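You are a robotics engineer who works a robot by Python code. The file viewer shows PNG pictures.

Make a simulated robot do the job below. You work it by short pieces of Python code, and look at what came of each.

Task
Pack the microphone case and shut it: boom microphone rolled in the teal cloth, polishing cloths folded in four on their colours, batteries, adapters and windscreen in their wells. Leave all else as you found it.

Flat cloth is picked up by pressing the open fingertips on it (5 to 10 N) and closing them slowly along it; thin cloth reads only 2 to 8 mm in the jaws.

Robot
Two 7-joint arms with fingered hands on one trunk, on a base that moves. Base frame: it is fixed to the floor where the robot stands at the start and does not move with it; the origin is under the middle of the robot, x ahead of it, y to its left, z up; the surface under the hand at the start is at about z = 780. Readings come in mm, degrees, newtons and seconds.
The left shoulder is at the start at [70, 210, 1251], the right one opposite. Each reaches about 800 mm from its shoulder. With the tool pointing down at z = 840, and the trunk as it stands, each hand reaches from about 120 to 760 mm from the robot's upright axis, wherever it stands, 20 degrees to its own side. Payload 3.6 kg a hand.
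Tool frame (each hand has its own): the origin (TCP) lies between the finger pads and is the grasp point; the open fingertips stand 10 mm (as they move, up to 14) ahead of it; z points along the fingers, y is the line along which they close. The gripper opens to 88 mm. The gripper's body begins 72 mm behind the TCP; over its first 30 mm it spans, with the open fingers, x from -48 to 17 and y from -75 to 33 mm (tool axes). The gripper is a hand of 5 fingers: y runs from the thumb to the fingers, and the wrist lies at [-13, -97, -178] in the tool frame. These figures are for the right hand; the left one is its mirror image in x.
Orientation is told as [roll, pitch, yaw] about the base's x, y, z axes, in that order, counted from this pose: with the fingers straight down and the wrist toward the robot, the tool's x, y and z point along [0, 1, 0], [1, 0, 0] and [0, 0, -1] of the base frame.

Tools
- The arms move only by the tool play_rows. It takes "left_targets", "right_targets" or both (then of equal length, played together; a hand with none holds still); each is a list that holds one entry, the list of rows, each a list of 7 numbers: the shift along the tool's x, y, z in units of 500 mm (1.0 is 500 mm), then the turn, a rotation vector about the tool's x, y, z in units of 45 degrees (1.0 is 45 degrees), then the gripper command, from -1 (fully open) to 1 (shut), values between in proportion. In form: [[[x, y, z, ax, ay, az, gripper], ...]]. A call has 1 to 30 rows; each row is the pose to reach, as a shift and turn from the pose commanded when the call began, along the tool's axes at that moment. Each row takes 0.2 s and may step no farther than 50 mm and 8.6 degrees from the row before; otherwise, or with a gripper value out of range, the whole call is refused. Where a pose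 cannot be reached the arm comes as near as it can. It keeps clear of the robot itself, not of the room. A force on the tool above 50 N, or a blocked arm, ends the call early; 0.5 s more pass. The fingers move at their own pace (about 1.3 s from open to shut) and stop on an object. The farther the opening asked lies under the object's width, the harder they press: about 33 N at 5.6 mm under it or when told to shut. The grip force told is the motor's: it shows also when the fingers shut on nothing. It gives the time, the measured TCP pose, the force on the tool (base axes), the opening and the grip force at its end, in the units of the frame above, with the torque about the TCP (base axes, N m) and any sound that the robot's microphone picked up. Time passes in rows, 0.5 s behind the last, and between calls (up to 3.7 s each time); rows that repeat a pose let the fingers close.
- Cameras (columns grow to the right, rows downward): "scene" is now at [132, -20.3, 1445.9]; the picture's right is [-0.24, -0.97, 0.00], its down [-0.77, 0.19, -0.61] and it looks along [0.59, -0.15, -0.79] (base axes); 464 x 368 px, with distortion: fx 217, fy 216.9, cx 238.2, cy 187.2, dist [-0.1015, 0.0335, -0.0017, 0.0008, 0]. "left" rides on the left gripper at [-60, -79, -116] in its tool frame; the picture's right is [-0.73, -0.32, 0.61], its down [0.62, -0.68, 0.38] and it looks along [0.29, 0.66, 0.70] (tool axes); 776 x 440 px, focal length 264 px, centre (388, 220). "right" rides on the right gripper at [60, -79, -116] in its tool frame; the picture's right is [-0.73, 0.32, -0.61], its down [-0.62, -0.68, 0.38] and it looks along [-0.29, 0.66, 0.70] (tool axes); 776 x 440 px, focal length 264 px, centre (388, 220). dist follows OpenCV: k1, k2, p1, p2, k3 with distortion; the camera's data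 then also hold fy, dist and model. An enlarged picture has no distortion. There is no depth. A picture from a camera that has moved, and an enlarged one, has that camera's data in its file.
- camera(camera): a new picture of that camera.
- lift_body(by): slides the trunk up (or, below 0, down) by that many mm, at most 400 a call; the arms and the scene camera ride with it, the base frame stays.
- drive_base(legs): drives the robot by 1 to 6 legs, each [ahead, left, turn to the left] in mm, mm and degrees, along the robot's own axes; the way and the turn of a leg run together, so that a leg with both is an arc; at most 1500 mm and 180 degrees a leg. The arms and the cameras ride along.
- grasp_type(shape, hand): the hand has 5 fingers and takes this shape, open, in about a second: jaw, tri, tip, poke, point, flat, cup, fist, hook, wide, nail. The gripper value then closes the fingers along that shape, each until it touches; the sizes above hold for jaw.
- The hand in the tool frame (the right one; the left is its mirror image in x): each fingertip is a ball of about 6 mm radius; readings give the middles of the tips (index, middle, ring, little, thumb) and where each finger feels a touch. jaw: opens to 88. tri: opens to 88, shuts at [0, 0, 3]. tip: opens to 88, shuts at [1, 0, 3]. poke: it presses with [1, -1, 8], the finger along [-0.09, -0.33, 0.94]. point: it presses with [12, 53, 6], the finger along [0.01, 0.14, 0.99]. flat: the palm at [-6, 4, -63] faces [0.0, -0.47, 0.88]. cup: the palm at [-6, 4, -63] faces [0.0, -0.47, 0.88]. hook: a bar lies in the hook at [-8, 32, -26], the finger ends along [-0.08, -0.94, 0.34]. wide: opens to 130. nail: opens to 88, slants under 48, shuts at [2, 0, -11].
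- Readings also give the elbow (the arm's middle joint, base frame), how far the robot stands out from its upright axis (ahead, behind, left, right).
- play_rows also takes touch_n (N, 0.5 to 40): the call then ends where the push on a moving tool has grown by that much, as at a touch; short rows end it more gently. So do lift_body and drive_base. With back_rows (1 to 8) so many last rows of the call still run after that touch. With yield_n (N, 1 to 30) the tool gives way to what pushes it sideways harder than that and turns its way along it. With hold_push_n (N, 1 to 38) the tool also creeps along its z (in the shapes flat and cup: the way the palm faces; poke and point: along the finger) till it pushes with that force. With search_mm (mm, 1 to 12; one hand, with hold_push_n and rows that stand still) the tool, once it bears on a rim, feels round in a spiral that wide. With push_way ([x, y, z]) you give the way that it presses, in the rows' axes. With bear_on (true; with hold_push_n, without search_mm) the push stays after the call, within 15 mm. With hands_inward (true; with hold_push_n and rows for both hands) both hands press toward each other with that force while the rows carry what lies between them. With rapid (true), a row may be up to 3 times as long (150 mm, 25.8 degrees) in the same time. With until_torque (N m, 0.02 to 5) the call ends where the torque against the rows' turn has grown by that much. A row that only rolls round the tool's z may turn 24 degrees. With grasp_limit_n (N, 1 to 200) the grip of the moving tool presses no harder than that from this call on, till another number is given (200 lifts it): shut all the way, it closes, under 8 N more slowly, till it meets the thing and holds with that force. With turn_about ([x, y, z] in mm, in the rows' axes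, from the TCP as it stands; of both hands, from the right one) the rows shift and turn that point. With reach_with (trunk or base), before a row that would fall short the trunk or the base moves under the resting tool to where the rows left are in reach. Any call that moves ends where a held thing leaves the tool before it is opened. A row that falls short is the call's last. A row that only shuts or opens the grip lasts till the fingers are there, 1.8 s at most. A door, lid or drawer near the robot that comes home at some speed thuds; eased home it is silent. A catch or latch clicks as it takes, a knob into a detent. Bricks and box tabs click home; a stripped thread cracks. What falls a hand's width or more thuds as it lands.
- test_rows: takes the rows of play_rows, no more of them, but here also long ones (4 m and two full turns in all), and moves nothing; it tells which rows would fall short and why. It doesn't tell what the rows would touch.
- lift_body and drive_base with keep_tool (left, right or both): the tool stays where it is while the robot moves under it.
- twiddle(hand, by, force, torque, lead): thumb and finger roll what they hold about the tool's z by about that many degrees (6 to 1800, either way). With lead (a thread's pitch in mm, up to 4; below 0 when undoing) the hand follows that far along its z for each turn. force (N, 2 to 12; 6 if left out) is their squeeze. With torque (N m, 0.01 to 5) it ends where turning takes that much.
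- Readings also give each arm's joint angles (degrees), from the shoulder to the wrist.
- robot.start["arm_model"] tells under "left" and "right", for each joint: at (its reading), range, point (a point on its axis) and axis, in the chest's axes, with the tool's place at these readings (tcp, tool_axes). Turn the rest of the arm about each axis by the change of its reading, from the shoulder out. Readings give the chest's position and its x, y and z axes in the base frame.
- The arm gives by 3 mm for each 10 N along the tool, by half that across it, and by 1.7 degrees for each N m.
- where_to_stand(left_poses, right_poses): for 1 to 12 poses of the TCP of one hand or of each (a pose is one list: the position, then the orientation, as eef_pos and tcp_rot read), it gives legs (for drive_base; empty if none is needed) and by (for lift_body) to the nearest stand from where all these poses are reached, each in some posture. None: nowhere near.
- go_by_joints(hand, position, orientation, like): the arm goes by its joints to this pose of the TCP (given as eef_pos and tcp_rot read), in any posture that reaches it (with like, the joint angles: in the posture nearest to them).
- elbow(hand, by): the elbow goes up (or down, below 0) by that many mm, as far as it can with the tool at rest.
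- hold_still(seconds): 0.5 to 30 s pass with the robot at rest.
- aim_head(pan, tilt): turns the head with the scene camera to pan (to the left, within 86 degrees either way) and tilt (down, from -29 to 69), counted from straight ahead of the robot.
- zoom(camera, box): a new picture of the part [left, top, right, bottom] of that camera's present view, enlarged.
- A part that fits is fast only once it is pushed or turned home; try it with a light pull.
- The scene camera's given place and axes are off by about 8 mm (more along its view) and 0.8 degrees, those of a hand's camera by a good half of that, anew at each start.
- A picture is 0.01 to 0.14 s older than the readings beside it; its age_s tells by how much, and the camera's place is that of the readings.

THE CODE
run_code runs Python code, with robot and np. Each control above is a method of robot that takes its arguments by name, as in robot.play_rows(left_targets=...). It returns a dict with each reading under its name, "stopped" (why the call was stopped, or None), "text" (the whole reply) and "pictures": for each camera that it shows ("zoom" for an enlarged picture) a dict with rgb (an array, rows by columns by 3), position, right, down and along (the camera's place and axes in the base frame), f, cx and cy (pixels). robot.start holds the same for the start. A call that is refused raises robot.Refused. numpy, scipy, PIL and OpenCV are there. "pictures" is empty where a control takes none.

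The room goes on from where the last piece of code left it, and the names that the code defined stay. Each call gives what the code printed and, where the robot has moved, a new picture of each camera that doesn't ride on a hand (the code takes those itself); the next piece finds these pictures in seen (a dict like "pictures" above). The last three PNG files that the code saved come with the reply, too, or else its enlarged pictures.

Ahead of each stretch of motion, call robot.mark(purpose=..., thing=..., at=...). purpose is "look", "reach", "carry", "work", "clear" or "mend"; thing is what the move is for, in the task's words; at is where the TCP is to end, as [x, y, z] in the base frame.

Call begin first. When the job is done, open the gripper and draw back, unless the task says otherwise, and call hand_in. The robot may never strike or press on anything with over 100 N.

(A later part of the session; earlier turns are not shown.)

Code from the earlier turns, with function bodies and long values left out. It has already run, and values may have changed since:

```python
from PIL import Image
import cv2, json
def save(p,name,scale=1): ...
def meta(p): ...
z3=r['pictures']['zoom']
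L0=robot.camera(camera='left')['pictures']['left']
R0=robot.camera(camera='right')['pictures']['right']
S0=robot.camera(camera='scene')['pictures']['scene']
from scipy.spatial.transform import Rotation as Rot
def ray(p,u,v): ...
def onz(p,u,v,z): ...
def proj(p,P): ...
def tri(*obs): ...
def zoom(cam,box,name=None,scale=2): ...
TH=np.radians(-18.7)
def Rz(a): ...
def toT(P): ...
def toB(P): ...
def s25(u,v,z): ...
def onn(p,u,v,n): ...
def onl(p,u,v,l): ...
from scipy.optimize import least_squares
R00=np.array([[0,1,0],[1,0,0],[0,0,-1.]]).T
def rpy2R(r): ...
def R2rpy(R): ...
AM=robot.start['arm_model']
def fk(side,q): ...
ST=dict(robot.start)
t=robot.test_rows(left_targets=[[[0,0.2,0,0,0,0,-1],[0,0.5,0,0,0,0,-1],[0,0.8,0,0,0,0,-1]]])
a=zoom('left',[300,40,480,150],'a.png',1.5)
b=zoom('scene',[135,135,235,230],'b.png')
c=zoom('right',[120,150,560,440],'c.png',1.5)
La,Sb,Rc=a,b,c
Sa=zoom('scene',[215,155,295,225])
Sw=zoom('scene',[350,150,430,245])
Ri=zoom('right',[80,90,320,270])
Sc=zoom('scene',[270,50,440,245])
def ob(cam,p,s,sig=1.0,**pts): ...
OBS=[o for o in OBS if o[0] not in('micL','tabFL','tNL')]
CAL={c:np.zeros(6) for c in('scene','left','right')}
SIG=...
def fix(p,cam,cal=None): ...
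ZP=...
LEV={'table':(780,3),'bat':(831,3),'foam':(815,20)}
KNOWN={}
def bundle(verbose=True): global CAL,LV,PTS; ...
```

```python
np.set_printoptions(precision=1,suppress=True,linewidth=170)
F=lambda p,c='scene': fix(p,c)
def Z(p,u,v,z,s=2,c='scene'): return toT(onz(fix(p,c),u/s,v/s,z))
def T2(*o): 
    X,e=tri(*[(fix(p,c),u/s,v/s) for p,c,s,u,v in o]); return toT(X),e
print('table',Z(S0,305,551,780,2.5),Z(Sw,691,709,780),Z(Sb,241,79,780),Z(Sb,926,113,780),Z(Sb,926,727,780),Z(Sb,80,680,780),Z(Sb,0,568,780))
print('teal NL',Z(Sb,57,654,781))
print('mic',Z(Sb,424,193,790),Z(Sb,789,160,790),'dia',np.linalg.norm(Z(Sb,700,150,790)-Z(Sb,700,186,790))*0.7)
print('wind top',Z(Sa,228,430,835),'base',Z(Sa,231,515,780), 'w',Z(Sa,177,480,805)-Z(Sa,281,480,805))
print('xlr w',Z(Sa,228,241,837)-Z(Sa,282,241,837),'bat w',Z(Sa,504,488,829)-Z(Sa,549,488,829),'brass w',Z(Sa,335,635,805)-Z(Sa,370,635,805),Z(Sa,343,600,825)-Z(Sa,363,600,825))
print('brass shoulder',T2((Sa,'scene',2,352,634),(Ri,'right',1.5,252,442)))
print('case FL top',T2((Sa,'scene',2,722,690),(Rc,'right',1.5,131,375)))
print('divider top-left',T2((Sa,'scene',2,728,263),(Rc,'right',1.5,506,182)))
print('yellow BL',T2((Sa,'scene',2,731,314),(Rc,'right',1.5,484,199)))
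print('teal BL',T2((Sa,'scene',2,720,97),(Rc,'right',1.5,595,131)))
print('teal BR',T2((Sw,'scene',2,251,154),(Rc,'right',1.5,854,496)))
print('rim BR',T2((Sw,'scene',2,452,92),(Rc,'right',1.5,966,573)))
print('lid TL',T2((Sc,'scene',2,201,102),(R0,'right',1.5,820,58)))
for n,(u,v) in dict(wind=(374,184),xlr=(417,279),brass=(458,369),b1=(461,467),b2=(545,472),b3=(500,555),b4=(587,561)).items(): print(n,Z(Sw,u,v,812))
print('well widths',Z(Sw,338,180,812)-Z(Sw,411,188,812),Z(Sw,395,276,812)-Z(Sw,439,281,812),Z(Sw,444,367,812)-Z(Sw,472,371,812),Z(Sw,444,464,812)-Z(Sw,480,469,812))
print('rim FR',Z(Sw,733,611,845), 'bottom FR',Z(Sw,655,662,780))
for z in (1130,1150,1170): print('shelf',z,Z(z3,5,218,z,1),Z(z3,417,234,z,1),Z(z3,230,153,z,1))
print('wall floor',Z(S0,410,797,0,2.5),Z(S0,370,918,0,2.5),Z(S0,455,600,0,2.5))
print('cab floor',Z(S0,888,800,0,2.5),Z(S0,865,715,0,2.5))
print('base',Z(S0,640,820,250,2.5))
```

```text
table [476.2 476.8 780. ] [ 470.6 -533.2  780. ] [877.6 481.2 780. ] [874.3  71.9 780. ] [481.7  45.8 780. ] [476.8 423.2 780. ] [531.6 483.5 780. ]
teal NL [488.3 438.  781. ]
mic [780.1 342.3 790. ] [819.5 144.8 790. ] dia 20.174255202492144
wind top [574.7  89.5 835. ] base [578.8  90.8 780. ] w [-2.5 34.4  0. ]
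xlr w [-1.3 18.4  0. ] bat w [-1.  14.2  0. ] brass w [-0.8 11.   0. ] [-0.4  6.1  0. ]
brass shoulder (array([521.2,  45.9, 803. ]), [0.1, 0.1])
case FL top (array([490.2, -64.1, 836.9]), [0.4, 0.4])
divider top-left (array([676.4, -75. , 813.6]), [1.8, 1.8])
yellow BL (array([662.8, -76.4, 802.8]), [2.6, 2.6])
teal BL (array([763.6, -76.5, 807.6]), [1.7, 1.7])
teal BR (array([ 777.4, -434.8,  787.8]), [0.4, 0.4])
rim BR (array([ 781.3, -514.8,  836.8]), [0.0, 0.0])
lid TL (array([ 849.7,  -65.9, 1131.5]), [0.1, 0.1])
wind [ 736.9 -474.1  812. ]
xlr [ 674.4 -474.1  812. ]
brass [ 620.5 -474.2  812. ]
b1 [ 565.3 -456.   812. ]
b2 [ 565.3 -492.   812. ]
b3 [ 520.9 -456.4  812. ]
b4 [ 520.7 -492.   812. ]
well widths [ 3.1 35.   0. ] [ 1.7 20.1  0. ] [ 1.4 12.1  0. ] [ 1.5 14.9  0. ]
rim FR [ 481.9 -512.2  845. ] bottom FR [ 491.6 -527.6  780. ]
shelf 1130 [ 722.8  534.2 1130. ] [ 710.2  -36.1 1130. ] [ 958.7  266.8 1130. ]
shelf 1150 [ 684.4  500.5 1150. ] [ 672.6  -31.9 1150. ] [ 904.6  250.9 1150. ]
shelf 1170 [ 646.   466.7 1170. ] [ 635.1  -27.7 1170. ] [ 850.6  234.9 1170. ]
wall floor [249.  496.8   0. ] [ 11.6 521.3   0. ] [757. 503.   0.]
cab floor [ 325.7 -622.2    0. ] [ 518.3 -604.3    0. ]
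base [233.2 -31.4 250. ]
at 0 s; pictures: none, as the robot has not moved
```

```python
RT=Rz(TH)
def RTt(yaw=0,pitch=0,roll=0):
    # tool orientation in the table frame; pitch>0: fingers point away from the robot; roll>0: fingers point to the left
    return Rz(np.radians(yaw))@Rot.from_euler('y',-pitch,degrees=True).as_matrix()@Rot.from_euler('x',roll,degrees=True).as_matrix()@R00
def chestT(stand):
    n,l,h,z=stand; return np.array([n+2,l,z]),Rz(np.radians(h))
def jac(side,q):
    p,R,pts=fk(side,q);J=np.zeros((6,7))
    for i in range(7):
        dq=np.array(q,float);dq[i]+=1e-3
        p2,R2,_=fk(side,dq)
        J[:3,i]=(p2-p)/np.radians(1e-3);J[3:,i]=Rot.from_matrix(R2@R.T).as_rotvec()/np.radians(1e-3)
    return J
def swivel(side,q):
    _,_,pts=fk(side,q);S,E,W=pts[1],pts[3],pts[5]
    a=(W-S)/np.linalg.norm(W-S);d=np.array([0,0,-1.]);d=d-a*(d@a);d/=np.linalg.norm(d)
    o=np.cross(d,a)*(-1 if side=='left' else 1); e=E-S
    return np.degrees(np.arctan2(e@o,e@d))
QN={'left':[10,25,-20,100,0,-40,20],'right':[10,25,20,100,0,-40,-20]}
def ik(side,stand,P,R,sw,q0=None):
    c,Rc_=chestT(stand);Pc=Rc_.T@(np.array(P,float)-c);Rr=Rc_.T@R
    rg=np.array(AM[side]['range'])
    def res(q):
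        p,Rm,_=fk(side,q)
        return np.r_[p-Pc,300*Rot.from_matrix(Rm@Rr.T).as_rotvec(),0.3*(swivel(side,q)-sw)]
    s=least_squares(res,np.clip(q0 if q0 is not None else QN[side],rg[:,0]+1,rg[:,1]-1),bounds=(rg[:,0],rg[:,1]),xtol=1e-4,ftol=1e-4)
    pts=fk(side,s.x)[2]
    return s.x,np.linalg.norm(s.fun[:6]),c+Rc_@pts[3],swivel(side,s.x)
print(swivel('left',AM['left']['at']),swivel('right',AM['right']['at']))
for stand in [(230,40,15,1251),(230,40,15,1320),(250,0,25,1300)]:
    print(stand)
    for side,P,pt in [('left',(505,385,790),0),('left',(640,385,790),-20),('left',(540,375,800),-45),('left',(800,243,790),15),('right',(505,205,790),0),('right',(640,205,790),-20),('right',(540,210,800),-45),('right',(800,243,790),15),('right',(728,-255,805),0)]:
        for sw in (10,40):
            q,e,E,s=ik(side,stand,P,RTt(0,pt),sw); print('  ',side,P,pt,'sw',round(s),q.round(0),round(e,1),E.round(0))
```

```text
50.775844773776626 135.26393948673973
(230, 40, 15, 1251)
   left (505, 385, 790) 0 sw 10 [-21.  -0.  18. 119.  26. -66. -33.] 0.0 [158. 246. 955.]
   left (505, 385, 790) 0 sw 40 [-26.  24.   2. 119.  27. -55.  -6.] 0.0 [119. 360. 987.]
   left (640, 385, 790) -20 sw 25 [ 15.  18. -14.  88.  22. -81.  -3.] 1.3 [318. 374. 975.]
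   left (640, 385, 790) -20 sw 40 [ 18.  28. -26.  88.  30. -77.   7.] 0.0 [318. 417. 996.]
   left (540, 375, 800) -45 sw 80 [ 42.  47. -71.  92.  61. -81.  28.] 1.9 [ 344.  502. 1087.]
   left (540, 375, 800) -45 sw 80 [ 42.  47. -71.  92.  62. -81.  29.] 1.1 [ 344.  502. 1088.]
   left (800, 243, 790) 15 sw 10 [ 20.   0. -23.  70.  -1. -37.  11.] 0.0 [371. 285. 972.]
   left (800, 243, 790) 15 sw 40 [ 30.  14. -49.  70.   0. -37.  40.] 0.0 [392. 354. 998.]
   right (505, 205, 790) 0 sw -21 [-11. -11. -53.  96. -49. -81.  65.] 1.2 [290. -76. 957.]
   right (505, 205, 790) 0 sw -20 [-11. -11. -53.  96. -49. -81.  65.] 2.5 [292. -77. 957.]
   right (640, 205, 790) -20 sw -21 [  9. -23. -21.  78. -28. -81.  39.] 10.7 [387.  -2. 981.]
   right (640, 205, 790) -20 sw 63 [ 49.   7. -86.  79.  33. -81.  91.] 1.5 [ 580.  -92. 1052.]
   right (540, 210, 800) -45 sw 65 [ 50.   6. -88.  81.  59. -81.  90.] 1.9 [ 582.  -89. 1055.]
   right (540, 210, 800) -45 sw 65 [ 50.   6. -88.  81.  60. -81.  90.] 0.9 [ 583.  -89. 1056.]
   right (800, 243, 790) 15 sw 10 [ 33. -17. -39.  42. -43. -55.  76.] 0.0 [ 494.    6. 1024.]
   right (800, 243, 790) 15 sw 40 [ 42. -11. -65.  42. -21. -61.  87.] 0.0 [ 529.  -10. 1039.]
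   right (728, -255, 805) 0 sw 10 [ -7.   5.  32. 106.  18. -67. -16.] 0.0 [ 352. -187.  946.]
   right (728, -255, 805) 0 sw 40 [-17.  26.  16. 106.  23. -58.  10.] 0.0 [ 340. -295.  982.]
(230, 40, 15, 1320)
   left (505, 385, 790) 0 sw 10 [-20.  -1.  17. 104.  28. -54. -40.] 0.0 [ 164.  245. 1023.]
   left (505, 385, 790) 0 sw 40 [-23.  22.  -2. 104.  27. -43. -11.] 0.0 [ 130.  350. 1047.]
   left (640, 385, 790) -20 sw 10 [ 14.   7.  -3.  74.  12. -71. -15.] 0.0 [ 330.  323. 1031.]
   left (640, 385, 790) -20 sw 40 [ 18.  24. -29.  74.  29. -65.   4.] 0.0 [ 325.  399. 1057.]
   left (540, 375, 800) -45 sw 64 [ 27.  36. -53.  79.  47. -81.  17.] 2.2 [ 330.  452. 1095.]
   left (540, 375, 800) -45 sw 64 [ 27.  36. -53.  79.  48. -81.  18.] 1.0 [ 331.  453. 1096.]
   left (800, 243, 790) 15 sw 10 [ 24.  -2. -24.  50.  -4. -21.  14.] 0.0 [ 392.  276. 1051.]
   left (800, 243, 790) 15 sw 40 [ 31.   7. -51.  50.  -9. -23.  48.] 0.0 [ 407.  323. 1067.]
   right (505, 205, 790) 0 sw 0 [  2.  -4. -65.  81. -37. -81.  85.] 0.6 [ 361.  -92. 1017.]
   right (505, 205, 790) 0 sw 1 [  3.  -4. -66.  81. -36. -81.  86.] 2.4 [ 365.  -93. 1017.]
   right (640, 205, 790) -20 sw 10 [ 20.  -9. -44.  64.  -7. -76.  61.] 0.0 [ 454.  -49. 1046.]
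   right (640, 205, 790) -20 sw 40 [ 33.  -0. -68.  64.  14. -75.  77.] 0.0 [ 515.  -73. 1069.]
   right (540, 210, 800) -45 sw 42 [ 34.   0. -72.  66.  41. -81.  75.] 2.0 [ 517.  -73. 1071.]
   right (540, 210, 800) -45 sw 44 [ 34.   0. -73.  66.  42. -81.  76.] 0.2 [ 520.  -74. 1073.]
   right (800, 243, 790) 15 sw 13 [ 40. -23. -40.  13. -54. -41.  99.] 17.7 [ 505.   38. 1126.]
   right (800, 243, 790) 15 sw 40 [ 43. -22. -67.  11. -28. -43. 103.] 17.6 [ 506.   40. 1129.]
   right (728, -255, 805) 0 sw 10 [ -6.   4.  32.  93.  19. -54. -20.] 0.0 [ 353. -183. 1015.]
   right (728, -255, 805) 0 sw 40 [-14.  24.  12.  93.  22. -46.   7.] 0.0 [ 345. -280. 1043.]
(250, 0, 25, 1300)
   left (505, 385, 790) 0 sw 10 [-13.   3.  12. 103.  30. -61. -42.] 0.0 [175. 224. 996.]
   left (505, 385, 790) 0 sw 40 [-15.  26.  -7. 103.  34. -48. -17.] 0.0 [ 131.  322. 1025.]
   left (640, 385, 790) -20 sw 10 [ 21.   5.  -9.  69.  14. -73. -20.] 0.0 [ 336.  299. 1025.]
   left (640, 385, 790) -20 sw 40 [ 27.  21. -35.  69.  32. -66.  -3.] 0.0 [ 325.  369. 1050.]
   left (540, 375, 800) -45 sw 68 [ 38.  33. -64.  74.  52. -81.  12.] 2.2 [ 324.  425. 1094.]
   left (540, 375, 800) -45 sw 68 [ 38.  33. -64.  74.  53. -81.  12.] 1.1 [ 325.  426. 1095.]
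   left (800, 243, 790) 15 sw 10 [ 27.  -5. -27.  49.   9. -23.  -1.] 0.0 [ 387.  250. 1040.]
   left (800, 243, 790) 15 sw 40 [ 34.   4. -55.  49.   5. -21.  32.] 0.0 [ 396.  296. 1056.]
   right (505, 205, 790) 0 sw -17 [ -7. -11. -52.  83. -49. -81.  81.] 1.2 [ 352.  -93. 1004.]
   right (505, 205, 790) 0 sw -16 [ -6. -11. -53.  83. -48. -81.  81.] 2.6 [ 354.  -94. 1004.]
   right (640, 205, 790) -20 sw -4 [ 13. -11. -31.  73. -17. -81.  58.] 1.8 [ 454.  -54. 1016.]
   right (640, 205, 790) -20 sw 46 [ 35.   7. -71.  73.  18. -81.  88.] 0.8 [ 573.  -91. 1054.]
   right (540, 210, 800) -45 sw 50 [ 37.   7. -76.  75.  46. -81.  89.] 1.9 [ 580.  -87. 1060.]
   right (540, 210, 800) -45 sw 51 [ 38.   7. -76.  75.  47. -81.  89.] 0.5 [ 582.  -87. 1062.]
   right (800, 243, 790) 15 sw 10 [ 35. -17. -35.  28. -50. -52.  92.] 0.0 [ 526.   13. 1079.]
   right (800, 243, 790) 15 sw 40 [ 41. -12. -63.  28. -26. -57.  99.] 0.0 [ 547.    6. 1087.]
   right (728, -255, 805) 0 sw 10 [-14.  -4.  42. 106.  18. -58. -20.] 0.0 [ 352. -181.  997.]
   right (728, -255, 805) 0 sw 40 [-27.  15.  24. 106.  18. -50.   9.] 0.0 [ 343. -291. 1027.]
at 0 s; pictures: none, as the robot has not moved
```

```python
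LOG=[]
def upd(r,show=True,sides=('left','right')):
    for k,v in r.items():
        if k not in('pictures',): ST[k]=v
    LOG.append({k:v for k,v in r.items() if k!='pictures'})
    if show: status(sides,r)
    return r
def pose(side): return toT(ST[side+'_eef_pos']), RT.T@rpy2R(ST[side+'_tcp_rot'])
def ypr(R):
    y,p,r=Rot.from_matrix(R@R00.T).as_euler('ZYX',degrees=True); return np.array([y,-p,r])
def stand():
    x,y,h=ST['robot x, y, heading'];c=toT([x,y,0]);return (c[0],c[1],h+18.7,ST['chest position'][2])
KNOWNKEYS=set(robot.start.keys())
def status(sides=('left','right'),r=None):
    if r is not None:
        if r.get('stopped'): print('STOPPED:',r['stopped'])
        ex={k:v for k,v in r.items() if k not in KNOWNKEYS}
        if ex: print('  extra',ex)
    for s in sides:
        P,R=pose(s)
        print(f" t={ST['time_s']} {s[0].upper()} P",P.round(1),'ypr',ypr(R).round(1),'w',ST[s+'_gripper_width'],'gf',ST[s+'_finger_force'],'F',toT(ST[s+'_wrist_force']).round(1),'elb',toT(ST[s+'_elbow']).round(0),'sw',round(swivel(s,ST[s+'_joint angles'])),'q',np.round(ST[s+'_joint angles']).astype(int).tolist())
def mark(purpose,thing,P): robot.mark(purpose=purpose,thing=thing,at=[float(round(x,1)) for x in toB(P)])
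def gj(side,P,R,like=None,show=True):
    kw=dict(hand=side,position=toB(P).tolist(),orientation=R2rpy(RT@R).tolist())
    if like is not None: kw['like']=[float(x) for x in like]
    return upd(robot.go_by_joints(**kw),show,(side,))
def rel2T(st,Prel,yaw,pitch):
    Rr=Rz(np.radians(st[2])); P=np.array([st[0],st[1],0])+Rr@np.array(Prel,float); return P,RTt(yaw+st[2],pitch)
st0=stand();print(st0)
PL,RL=rel2T(st0,(410,131,870),-2,18); qL,e,E,s=ik('left',st0,PL,RL,20); print(PL,qL,e,E,s)
PR,RR=rel2T(st0,(330,-150,930),5,15); qR,e,E,s=ik('right',st0,PR,RR,40); print(PR,qR,e,E,s)
c,Rc_=chestT(st0)
for side,q1 in(('left',qL),('right',qR)):
    q0=np.array(ST[side+'_joint angles'])
    for t in np.linspace(0,1,6):
        p,R,pts=fk(side,q0+t*(q1-q0)); print(side,round(t,1),'tcp',(c+Rc_@p).round(),'elb',(c+Rc_@pts[3]).round())
```

```text
(np.float64(0.7942181294586907), np.float64(-0.7869037824531907), 18.599999999999998, 1251.1)
[347.6 254.1 870. ] [-13.7  22.5 -27.8 127.6 -19.5 -59.1  39.6] 6.088516321722338e-07 [-74.4 306.3 964.7] 20.000000368011303
[361.4 -37.7 930. ] [-14.2  42.5 -37.2 144.  -18.6 -70.2  53.9] 23.9730641634384 [ 162.  -373.6 1015. ] 39.8546233535995
left 0.0 tcp [352. 314. 903.] elb [   1.  427. 1022.]
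left 0.2 tcp [357. 298. 893.] elb [ -11.  405. 1005.]
left 0.4 tcp [358. 284. 885.] elb [-24. 382. 990.]
left 0.6 tcp [357. 272. 879.] elb [-40. 358. 978.]
left 0.8 tcp [354. 262. 874.] elb [-57. 333. 970.]
left 1.0 tcp [348. 254. 870.] elb [-74. 306. 965.]
right 0.0 tcp [ 575. -137. 1034.] elb [ 341. -350. 1401.]
right 0.2 tcp [ 540. -210.  979.] elb [ 306. -418. 1339.]
right 0.4 tcp [ 489. -225.  922.] elb [ 266. -456. 1260.]
right 0.6 tcp [ 440. -187.  882.] elb [ 226. -461. 1173.]
right 0.8 tcp [ 400. -114.  876.] elb [ 190. -433. 1087.]
right 1.0 tcp [373. -30. 911.] elb [ 162. -374. 1015.]
at 0 s; pictures: none, as the robot has not moved
```

```python
mark('reach','boom microphone',(600,270,920))
gj('left',PL,RL,qL)
upd(robot.lift_body(by=50),False)
st0=stand()
PR,RR=rel2T(st0,(400,-170,990),5,20); qR,e,E,s=ik('right',st0,PR,RR,45); print(PR,qR,e,E,s)
gj('right',PR,RR,qR)
print(stand(),ST['stands out'])
S1=robot.camera(camera='scene')['pictures']['scene']; save(S1,'s.png',2)
```

```text
t=1.6 L P [348.7 254.6 869.2] ypr [16.6 18.1  0. ] w 87.9 gf 0.0 F [ 0.1 -0.9 -0.5] elb [-80. 301. 961.] sw 18 q [-14, 21, -27, 128, -20, -59, 38]
[434.1 -34.3 990. ] [-10.   41.7 -27.1 141.3  -8.6 -65.9  47.7] 5.196606852225363e-08 [ 181.2 -367.  1062.4] 44.999999698089
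 t=6.1 R P [434.4 -35.1 990. ] ypr [23.4 19.8  0. ] w 87.6 gf 0.0 F [ 0.3  0.  -0.5] elb [ 178. -366. 1061.] sw 44 q [-11, 40, -26, 142, -8, -66, 46]
(np.float64(0.7942181294586907), np.float64(-0.7869037824531907), 18.599999999999998, 1299.5) [470.0, 267.0, 377.0, 475.0]
at 6 s; pictures: scene, s.png
```

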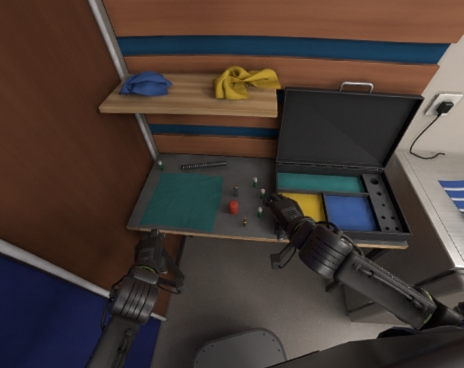

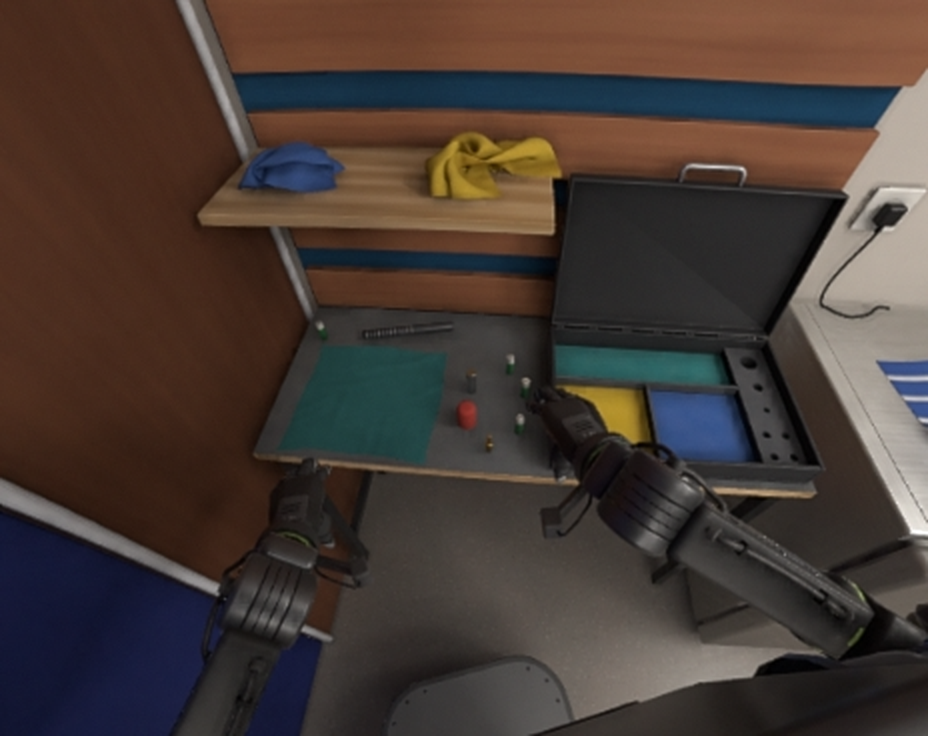

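```python
def cam(c,name=None,scale=1.5):
    p=robot.camera(camera=c)['pictures'][c]
    if name: save(p,name,scale)
    return p
def zoomat(c,Pt,half,name=None,scale=None,base=None):
    p=base or cam(c); uv=proj(fix(p,c),toB(Pt)); H,W=p['rgb'].shape[:2]
    hw=half; hh=half*H/W
    u=float(np.clip(uv[0],hw,W-hw)); v=float(np.clip(uv[1],hh,H-hh))
    return zoom(c,[round(u-hw),round(v-hh),round(u+hw),round(v+hh)],name,scale or (2 if c=='scene' else 1.5))
K1={}
K1['L']=cam('left');K1['R']=cam('right')
K1['items']=zoomat('scene',(620,30,810),42); K1['wells']=zoomat('scene',(630,-474,810),48); K1['teal']=zoomat('scene',(640,290,780),55)
K1['blue']=zoomat('scene',(760,370,1180),40);K1['yellow']=zoomat('scene',(760,70,1180),42);K1['lid']=zoomat('scene',(850,-300,1120),80)
K1['Rwells']=zoomat('right',(630,-474,810),100);K1['Ritems']=zoomat('right',(620,30,810),160)
st=stand(); tgt=np.array([230,50.]); d=Rz(np.radians(st[2])).T@np.array([tgt[0]-st[0],tgt[1]-st[1],0])
print(d)
mark('reach','boom microphone',(600,270,920))
upd(robot.drive_base(legs=[[float(d[0]),float(d[1]),13-st[2]]]))
print(stand(),ST['stands out'])
S2=cam('scene','s.png',2); L2=cam('left','l.png'); R2=cam('right','r.png')
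```

```text
[233.4 -25.    0. ]
 t=8.4 L P [603.3 257.  919.2] ypr [10.8 18.  -0. ] w 87.9 gf 0.0 F [ 1.2 -0.7  0.4] elb [ 182.  345. 1012.] sw 18 q [-14, 21, -27, 128, -20, -58, 38]
 t=8.4 R P [659.3 -39.8 990.4] ypr [17.6 19.6  0.1] w 87.6 gf 0.1 F [ 0.8 -0.2  0.4] elb [ 366. -341. 1060.] sw 44 q [-11, 40, -26, 142, -8, -66, 46]
(np.float64(229.2751120852389), np.float64(39.38785318218216), 13.0, 1301.0) [471.0, 267.0, 377.0, 474.0]
at 8 s; pictures: scene, s.png, l.png, r.png
```

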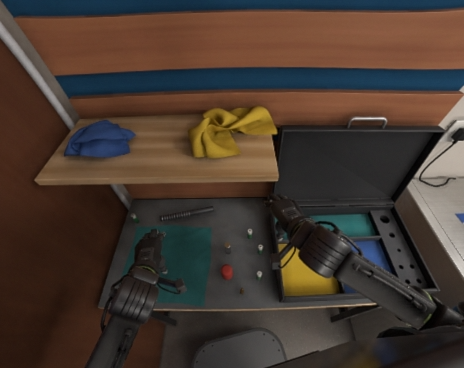

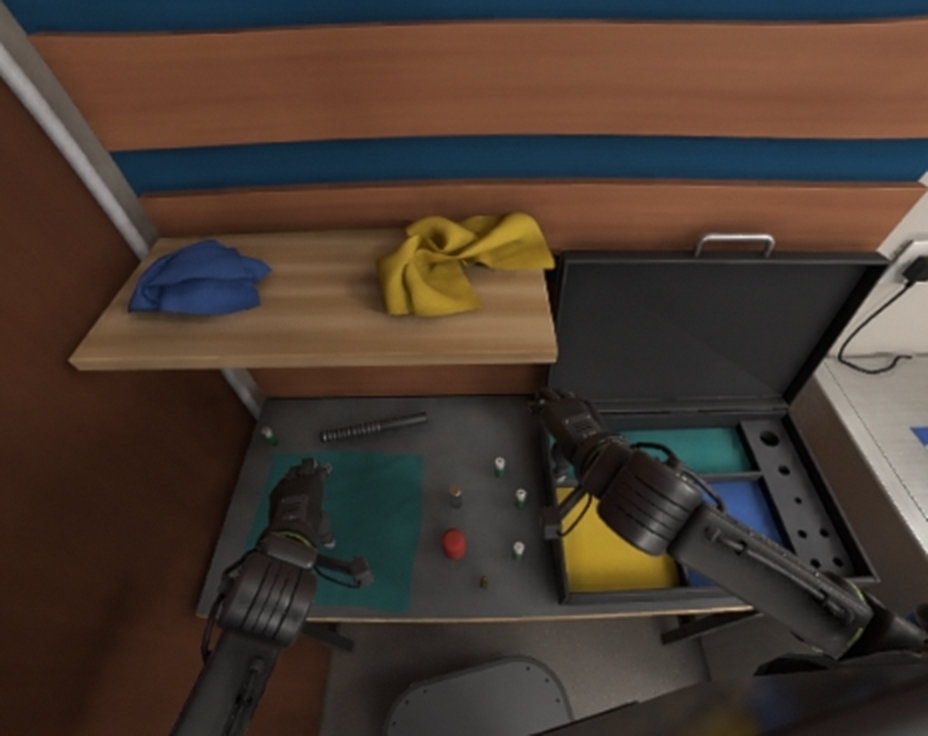

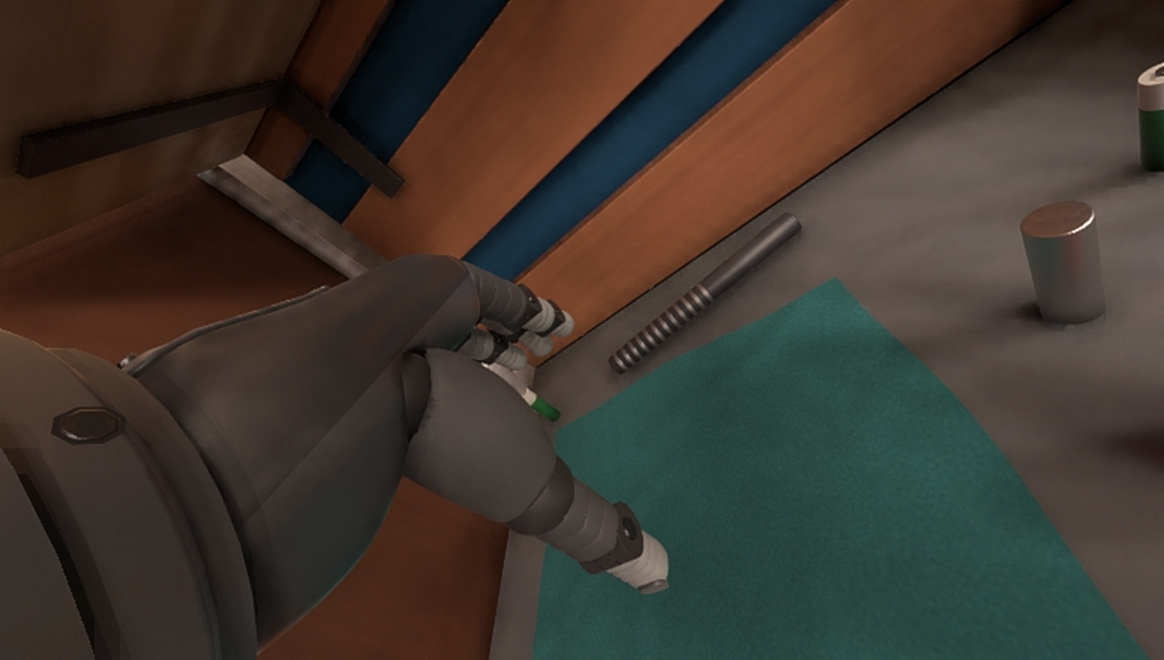

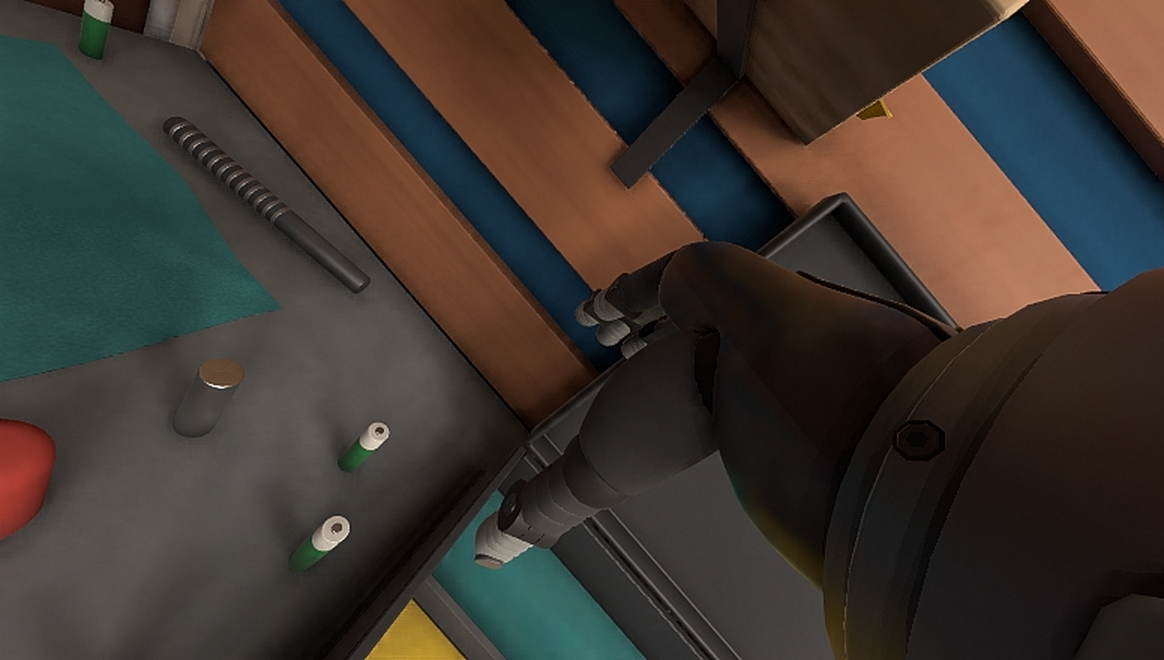

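```python
K2={}
K2['items']=zoomat('scene',(620,30,810),42,base=S2); K2['wells']=zoomat('scene',(630,-474,810),52,base=S2); K2['teal']=zoomat('scene',(740,290,780),55,base=S2)
K2['blue']=zoomat('scene',(760,370,1180),48,base=S2);K2['yellow']=zoomat('scene',(760,70,1180),52,base=S2);K2['lid']=zoomat('scene',(850,-300,1120),95,base=S2)
def sheet(ps,name,scale=1.5,cols=2):
    ims=[Image.fromarray(p['rgb']).resize((int(p['rgb'].shape[1]*scale),int(p['rgb'].shape[0]*scale)),Image.LANCZOS) for p in ps]
    w=max(i.width for i in ims);h=max(i.height for i in ims);rows=-(-len(ims)//cols)
    S=Image.new('RGB',(w*cols,h*rows))
    for k,i in enumerate(ims): S.paste(i,((k%cols)*w,(k//cols)*h))
    S.save(name)
def blob(p,c,Pt,kind,rad=7.):
    # centre of a round feature near the predicted place: 'nub' (dark dot on white cap) or 'hole' (dark well)
    q=fix(p,c);uv=proj(q,toB(Pt));dist=(toB(Pt)-q['position'])@q['along'];r=rad*q['f']/dist
    g=p['rgb'].astype(float).mean(2);H,W=g.shape
    if not(r<uv[0]<W-r and r<uv[1]<H-r): return None
    x0,y0=int(max(uv[0]-2.5*r,0)),int(max(uv[1]-2.5*r,0));sub=g[y0:int(uv[1]+2.5*r),x0:int(uv[0]+2.5*r)]
    k=8;sub=cv2.resize(sub,None,fx=k,fy=k,interpolation=cv2.INTER_CUBIC)
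    from scipy import ndimage as ni
    if kind=='nub':
        m=sub>0.75*np.percentile(sub,98); holes=ni.binary_fill_holes(m)&~m
        lab,n=ni.label(holes)
        if n==0: return None
        i=1+np.argmax(ni.sum(holes,lab,range(1,n+1))); cy,cx=ni.center_of_mass(lab==i)
    return np.array([x0+(cx+.5)/k,y0+(cy+.5)/k]),uv
for nm,p,c in [('K1items',K1['items'],'scene'),('K1teal',K1['teal'],'scene'),('K2items',K2['items'],'scene'),('K2teal',K2['teal'],'scene'),('K1Ritems',K1['Ritems'],'right'),('R2',R2,'right'),('Sa',Sa,'scene'),('Ri',Ri,'right')]:
    for n in('bat1','bat2','bat3','bat4'):
        b=blob(p,c,toT(PTS[n]),'nub')
        if b: print(nm,n,b[0].round(1),(b[0]-b[1]).round(1))
sheet([K1['items'],K2['items'],K1['teal'],K2['teal']],'a.png'); sheet([K1['wells'],K2['wells'],K1['lid'],K2['lid']],'b.png'); sheet([K1['Rwells'],K1['Ritems'],K1['L'],K1['R']],'c.png',1)
```

```text
K1items bat2 [259.7  75.7] [-0.7  0.6]
K1items bat3 [301.7 140.2] [-0.7  0.6]
K1items bat4 [284.9 241.9] [-1.2  0.8]
K2items bat2 [245.1  36. ] [-3.1 -0.4]
K2items bat3 [302.1 122.4] [-3.7 -0.5]
K2items bat4 [297.4 270.8] [-3.5 -0.1]
K1Ritems bat2 [481.2 186.5] [-2.5  0.7]
K1Ritems bat3 [470.5 246.2] [-2.6  0.4]
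K1Ritems bat4 [385.6 286.1] [-2.8 -0.2]
R2 bat2 [253. 287.] [-1.9 -1.2]
R2 bat3 [224.5 352. ] [-1.8 -1.8]
Sa bat2 [235.2  78.8] [-1.3  0.4]
Sa bat3 [278.9 142.2] [-0.5  0.3]
Sa bat4 [263. 243.] [-0.2  0.5]
Ri bat2 [602.4 188.8] [-0.1 -0. ]
Ri bat3 [550.8 269.9] [0.2 0.4]
Ri bat4 [368.9 326.4] [ 0.7 -0.7]
at 8 s; pictures: a.png, b.png, c.png
```

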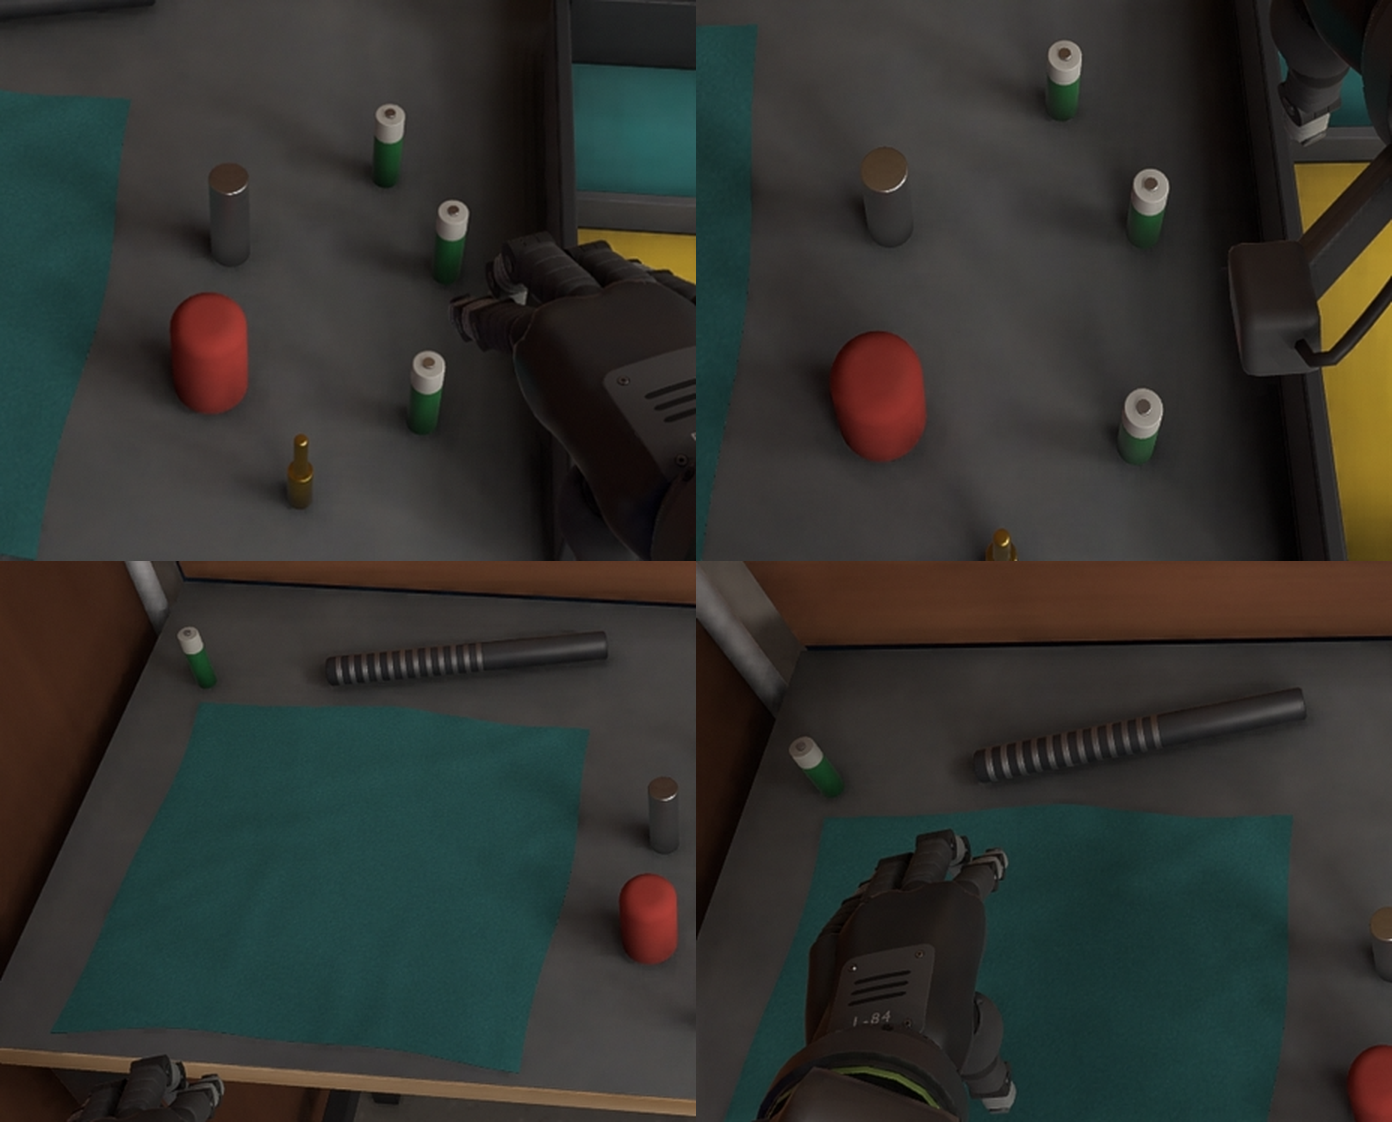

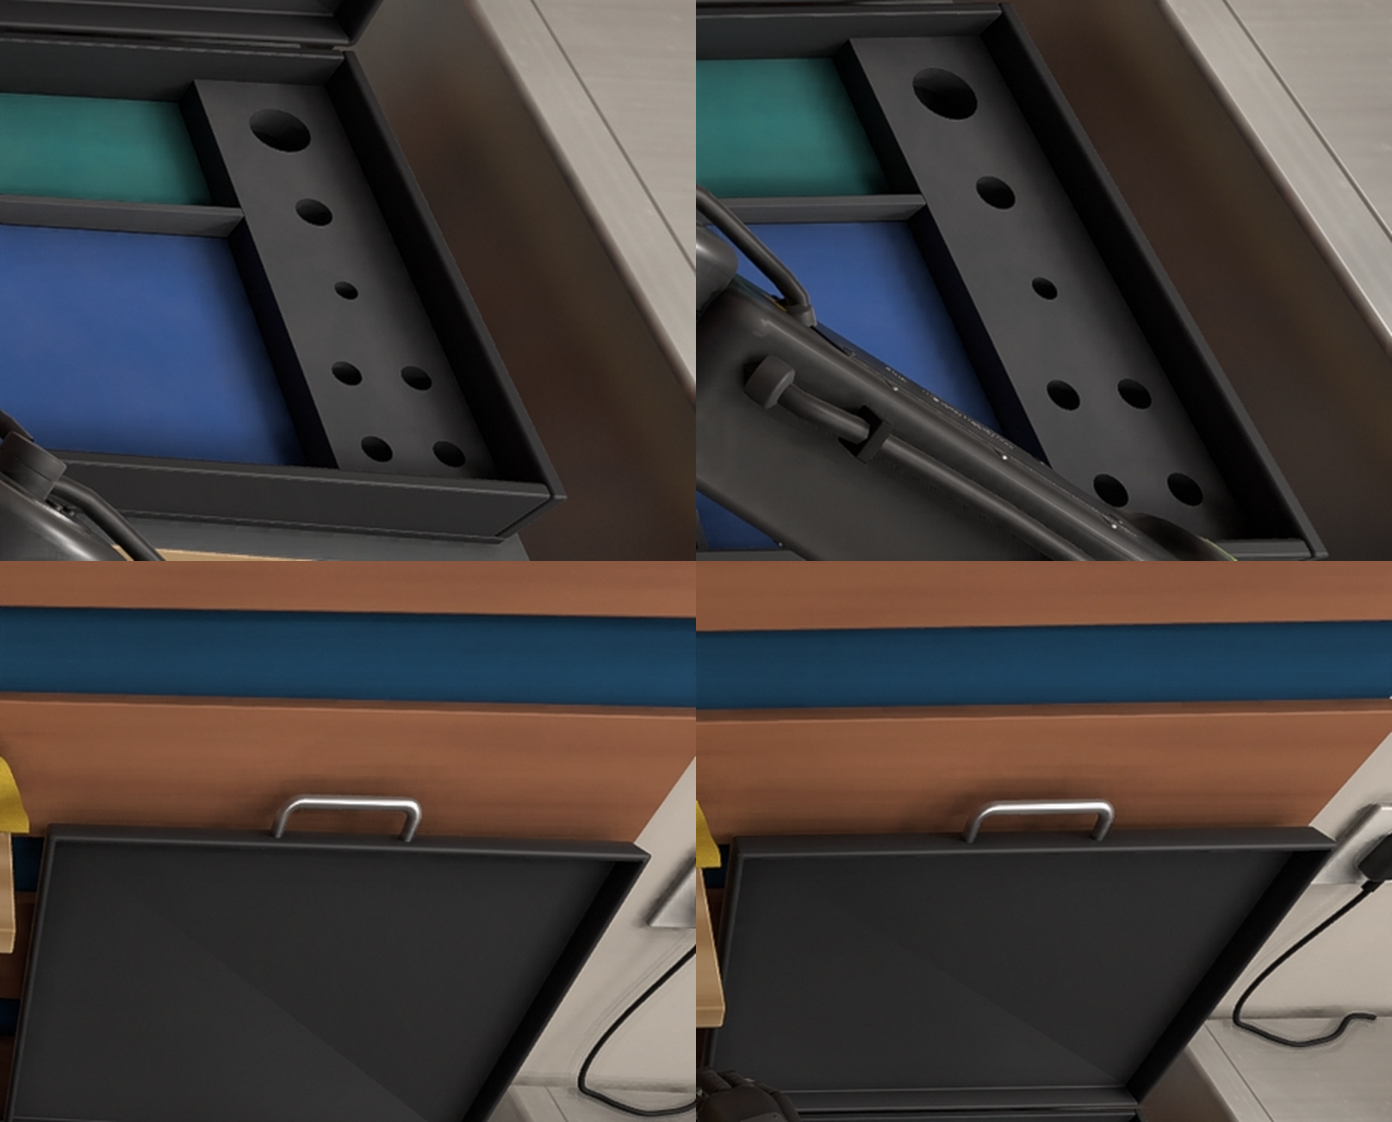

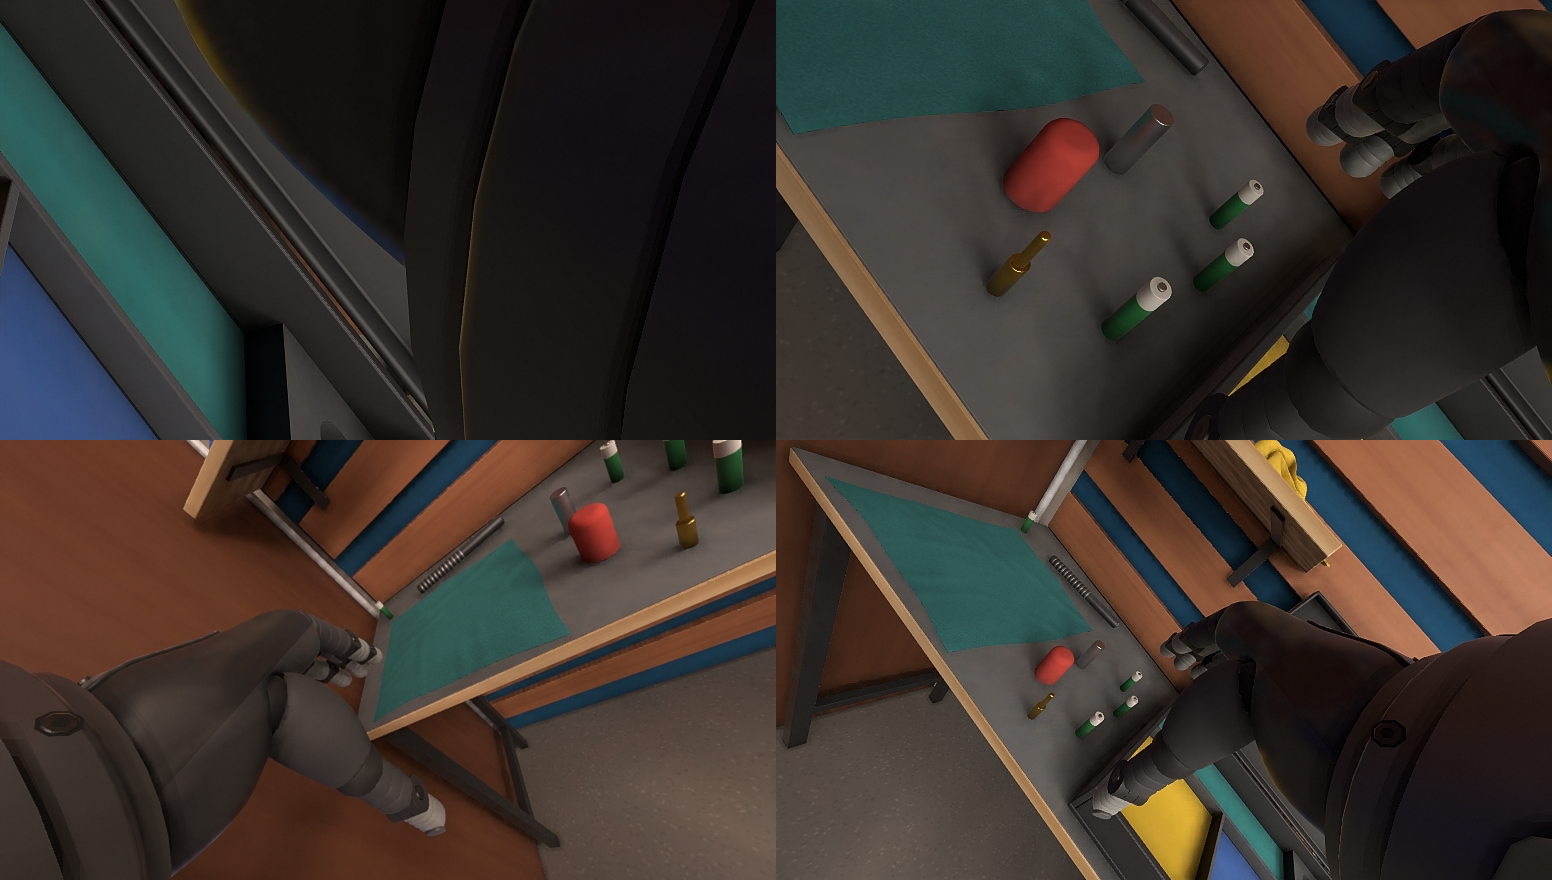

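```python
def obs_sheet(cam_,p,s,off,sig,**pts): ob(cam_,p,s,sig,**{k:(u-off[0],v-off[1]) for k,(u,v) in pts.items()})
obs_sheet('scene',K1['items'],1.5,(0,0),1.2,bat2=(389.5,113.5),bat3=(452.6,210.3),bat4=(427.4,362.8),xlr=(228,178),brass=(301,440),tFR=(130,99.5),tNR=(36,558))
obs_sheet('scene',K2['items'],1.5,(696,0),1.2,bat2=(1063.6,54),bat3=(1149.2,183.6),bat4=(1142.1,406.2),xlr=(884,168),brass=(1002,537),tFR=(756,26))
obs_sheet('scene',K1['teal'],1.5,(0,561),1.2,bat1=(188,633),tFL=(201,703),tFR=(589,730),tNR=(519,1073),tNL=(52,1032))
obs_sheet('scene',K2['teal'],1.5,(696,561),1.2,bat1=(802,746),tFL=(825,817),tFR=(1293,816))
ob('scene',Sb,2,1.0,tNL=(57,654))
obs_sheet('scene',K1['wells'],1.5,(0,0),1.2,wWind=(280,131),wXlr=(314,212),wBrass=(346,290),w1=(346.5,373),w2=(416.5,377),w3=(376,448),w4=(449,453),fBL=(194,81))
obs_sheet('scene',K2['wells'],1.5,(696,0),1.2,wWind=(945,94),wXlr=(995.5,192),wBrass=(1044,288),w1=(1062,394),w2=(1134,393.5),w3=(1110,489),w4=(1185,489),fBL=(850,40))
ob('scene',Sw,2,1.0,wXlr=(417,279),wBrass=(458,369),w1=(461,467),w2=(545,472),w3=(500,555),w4=(587,561))
obs_sheet('right',K1['Ritems'],1,(776,0),1.5,bat2=(1257.2,186.5),bat3=(1246.5,246.2),bat4=(1161.6,286.1),xlr=(1162,116),brass=(1045,237),tFR=(1144,82),tNR=(793,132))
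obs_sheet('right',K1['Rwells'],1,(0,0),2.5,fBL=(283,324))
ob('right',R2,1.5,0.8,bat2=(379.5,430.5),bat3=(336.7,528),xlr=(222,374),tFR=(279,310))
ob('left',L2,1.5,0.8,xlr=(1058,219),tFR=(836,278))
obs_sheet('left',K1['L'],1,(0,440),1.0,brass=(682,493),tFR=(513,539),tNR=(570,634),xlr=(560,492))
for k in('wXlr','wBrass','w1','w2','w3','w4'): ZP[k]=('foam',0,.3)
ZP['tNL']=('table',1.5,1)
SIG['scene'][5]=12
bundle()
print('mic ends',T2((K2['teal'],'scene',1.5,978-696,767-561),(L2,'left',1.5,617,364),(R2,'right',1.5,173,126)),T2((K2['teal'],'scene',1.5,1303-696,703-561),(L2,'left',1.5,795,222),(R2,'right',1.5,360,284)))
print('shelf FR top',T2((S2,'scene',2,556,351),(z3,'scene',1,417,234),(K1['R'],'right',1,1341-776,548-440)))
print('shelf FL top',T2((S2,'scene',2,69,360),(z3,'scene',1,5,218),(K1['L'],'left',1,185,511-440)))
print('shelf FL bot',T2((z3,'scene',1,13,232),(K1['L'],'left',1,194,517-440)))
```

```text
scene [ 0.6 -0.8  0.1 -3.6 -1.2 21.4] +- [0.1 0.1 0.1 2.3 2.  1.4]
left [-0.  -0.2 -0.1  0.3  0.   2. ] +- [0.2 0.2 0.2 2.  1.7 1.5]
right [ 0.3 -0.  -0.5  2.  -1.2 -4. ] +- [0.1 0.1 0.1 1.7 1.7 1.3]
{'table': (np.float64(777.8), np.float64(1.4)), 'bat': (np.float64(828.2), np.float64(1.2)), 'foam': (np.float64(810.0), np.float64(2.1))}
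bat1 [771.5 433.6 828.2] [2.7 2.3 1.2] [('l', -0.1, -0.4), ('s', 0.0, 0.3), ('s', -0.1, 0.0), ('s', -0.2, -0.0)]
bat2 [706.5  17.6 828.2] [1.7 1.9 1.2] [('s', -0.3, 0.0), ('r', -0.5, -0.3), ('s', 0.2, -0.4), ('s', 0.1, -0.2), ('r', -0.1, 0.0), ('r', 0.2, 0.5)]
bat3 [650.  -13.6 828.2] [1.6 1.8 1.2] [('s', -0.4, 0.0), ('r', -0.3, -0.5), ('s', 0.1, -0.4), ('s', 0.4, -0.1), ('r', -0.1, 0.2), ('r', 0.1, 0.3)]
bat4 [565.8  -4.6 828.3] [1.6 1.9 1.2] [('s', -0.7, 0.3), ('r', 0.1, -0.4), ('s', 0.5, -0.3), ('s', 0.1, -0.0), ('r', -0.2, 0.8)]
brass [522.3  47.2 830.1] [1.6 1.9 1.1] [('s', 0.3, 0.2), ('r', -0.2, -0.1), ('s', 0.4, -0.5), ('s', -0.0, 0.0), ('r', 0.1, -0.5), ('l', 0.2, 0.7)]
fBL [ 782.5 -433.3  810. ] [1.8 2.  2.1] [('s', -0.2, -0.2), ('r', 0.2, -0.8), ('s', 0.0, -0.3), ('s', -0.4, 0.1), ('r', 0.2, 1.3)]
fBR [ 783.8 -514.2  810. ] [1.9 2.3 2.1] [('s', -0.0, 0.2), ('r', 0.2, -0.1)]
tFL [750.9 432.7 779.7] [2.7 2.3 1.5] [('l', 0.4, 0.6), ('s', 0.1, -0.7), ('s', -0.4, -0.4), ('s', 0.3, 0.3)]
tFR [747.6 152.3 778.4] [1.9 2.  1.4] [('s', -0.3, 0.8), ('s', -0.6, 0.7), ('r', -1.4, -0.2), ('s', 0.2, 0.4), ('s', 0.4, 0.1), ('s', 0.3, -0.1), ('s', -0.4, 0.0), ('r', 0.1, -0.0), ('r', 2.1, -0.3), ('l', -0.3, -1.0), ('l', -0.9, -1.5)]
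tNL [487.  439.1 779.3] [2.5 2.5 1.7] [('s', -0.1, -0.1), ('s', 0.1, 0.1)]
tNR [484.4 159.  779.4] [1.8 2.  1.4] [('l', 1.3, 0.6), ('s', -0.6, -0.6), ('s', -0.3, -0.6), ('s', -0.2, -0.9), ('r', -0.3, 0.7), ('l', -0.3, 0.2)]
w1 [ 572.  -456.9  810. ] [1.6 1.8 2.1] [('s', -0.1, -0.1), ('s', 0.2, 0.3), ('s', -0.0, -0.4)]
w2 [ 572.1 -493.2  810. ] [1.6 1.9 2.1] [('s', -0.1, 0.3), ('s', -0.0, -0.1), ('s', 0.1, -0.1)]
w3 [ 527.2 -457.4  810. ] [1.6 1.8 2.1] [('s', 0.3, -0.0), ('s', -0.1, 0.3), ('s', -0.1, -0.3)]
w4 [ 527.  -493.4  810. ] [1.5 1.8 2.1] [('s', 0.1, 0.3), ('s', -0.3, -0.1), ('s', 0.2, -0.0)]
wBrass [ 627.1 -474.9  810. ] [1.6 1.9 2.1] [('s', 0.0, -0.1), ('s', -0.1, -0.0), ('s', 0.0, 0.1)]
wWind [ 744.2 -474.4  810. ] [1.7 2.  2.1] [('s', 0.3, 0.3), ('r', -0.1, -0.9), ('s', 0.2, -0.2), ('s', -0.1, 0.3)]
wXlr [ 681.9 -474.8  810. ] [1.7 1.9 2.1] [('s', 0.0, -0.1), ('s', -0.1, 0.3), ('s', 0.2, -0.2)]
xlr [654.3  90.3 835.7] [1.6 1.9 1.2] [('s', -0.1, 0.5), ('r', 0.1, -0.0), ('s', 0.6, 0.2), ('s', 0.0, 0.7), ('r', -0.1, -0.4), ('r', 0.7, -0.0), ('l', 0.0, -0.2), ('l', -1.4, 0.2)]
mic ends (array([776.8, 341.5, 790.6]), [1.9, 2.7, 1.2]) (array([818.4, 150.2, 789.9]), [2.0, 2.3, 2.2])
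shelf FR top (array([ 660.5,  -27.2, 1156.3]), [0.6, 0.6, 0.4])
shelf FL top (array([ 661.3,  487.5, 1156.9]), [1.9, 2.3, 0.9])
shelf FL bot (array([ 658.6,  483.5, 1142.7]), [0.0, 0.0])
at 8 s; pictures: none, as the robot has not moved
```

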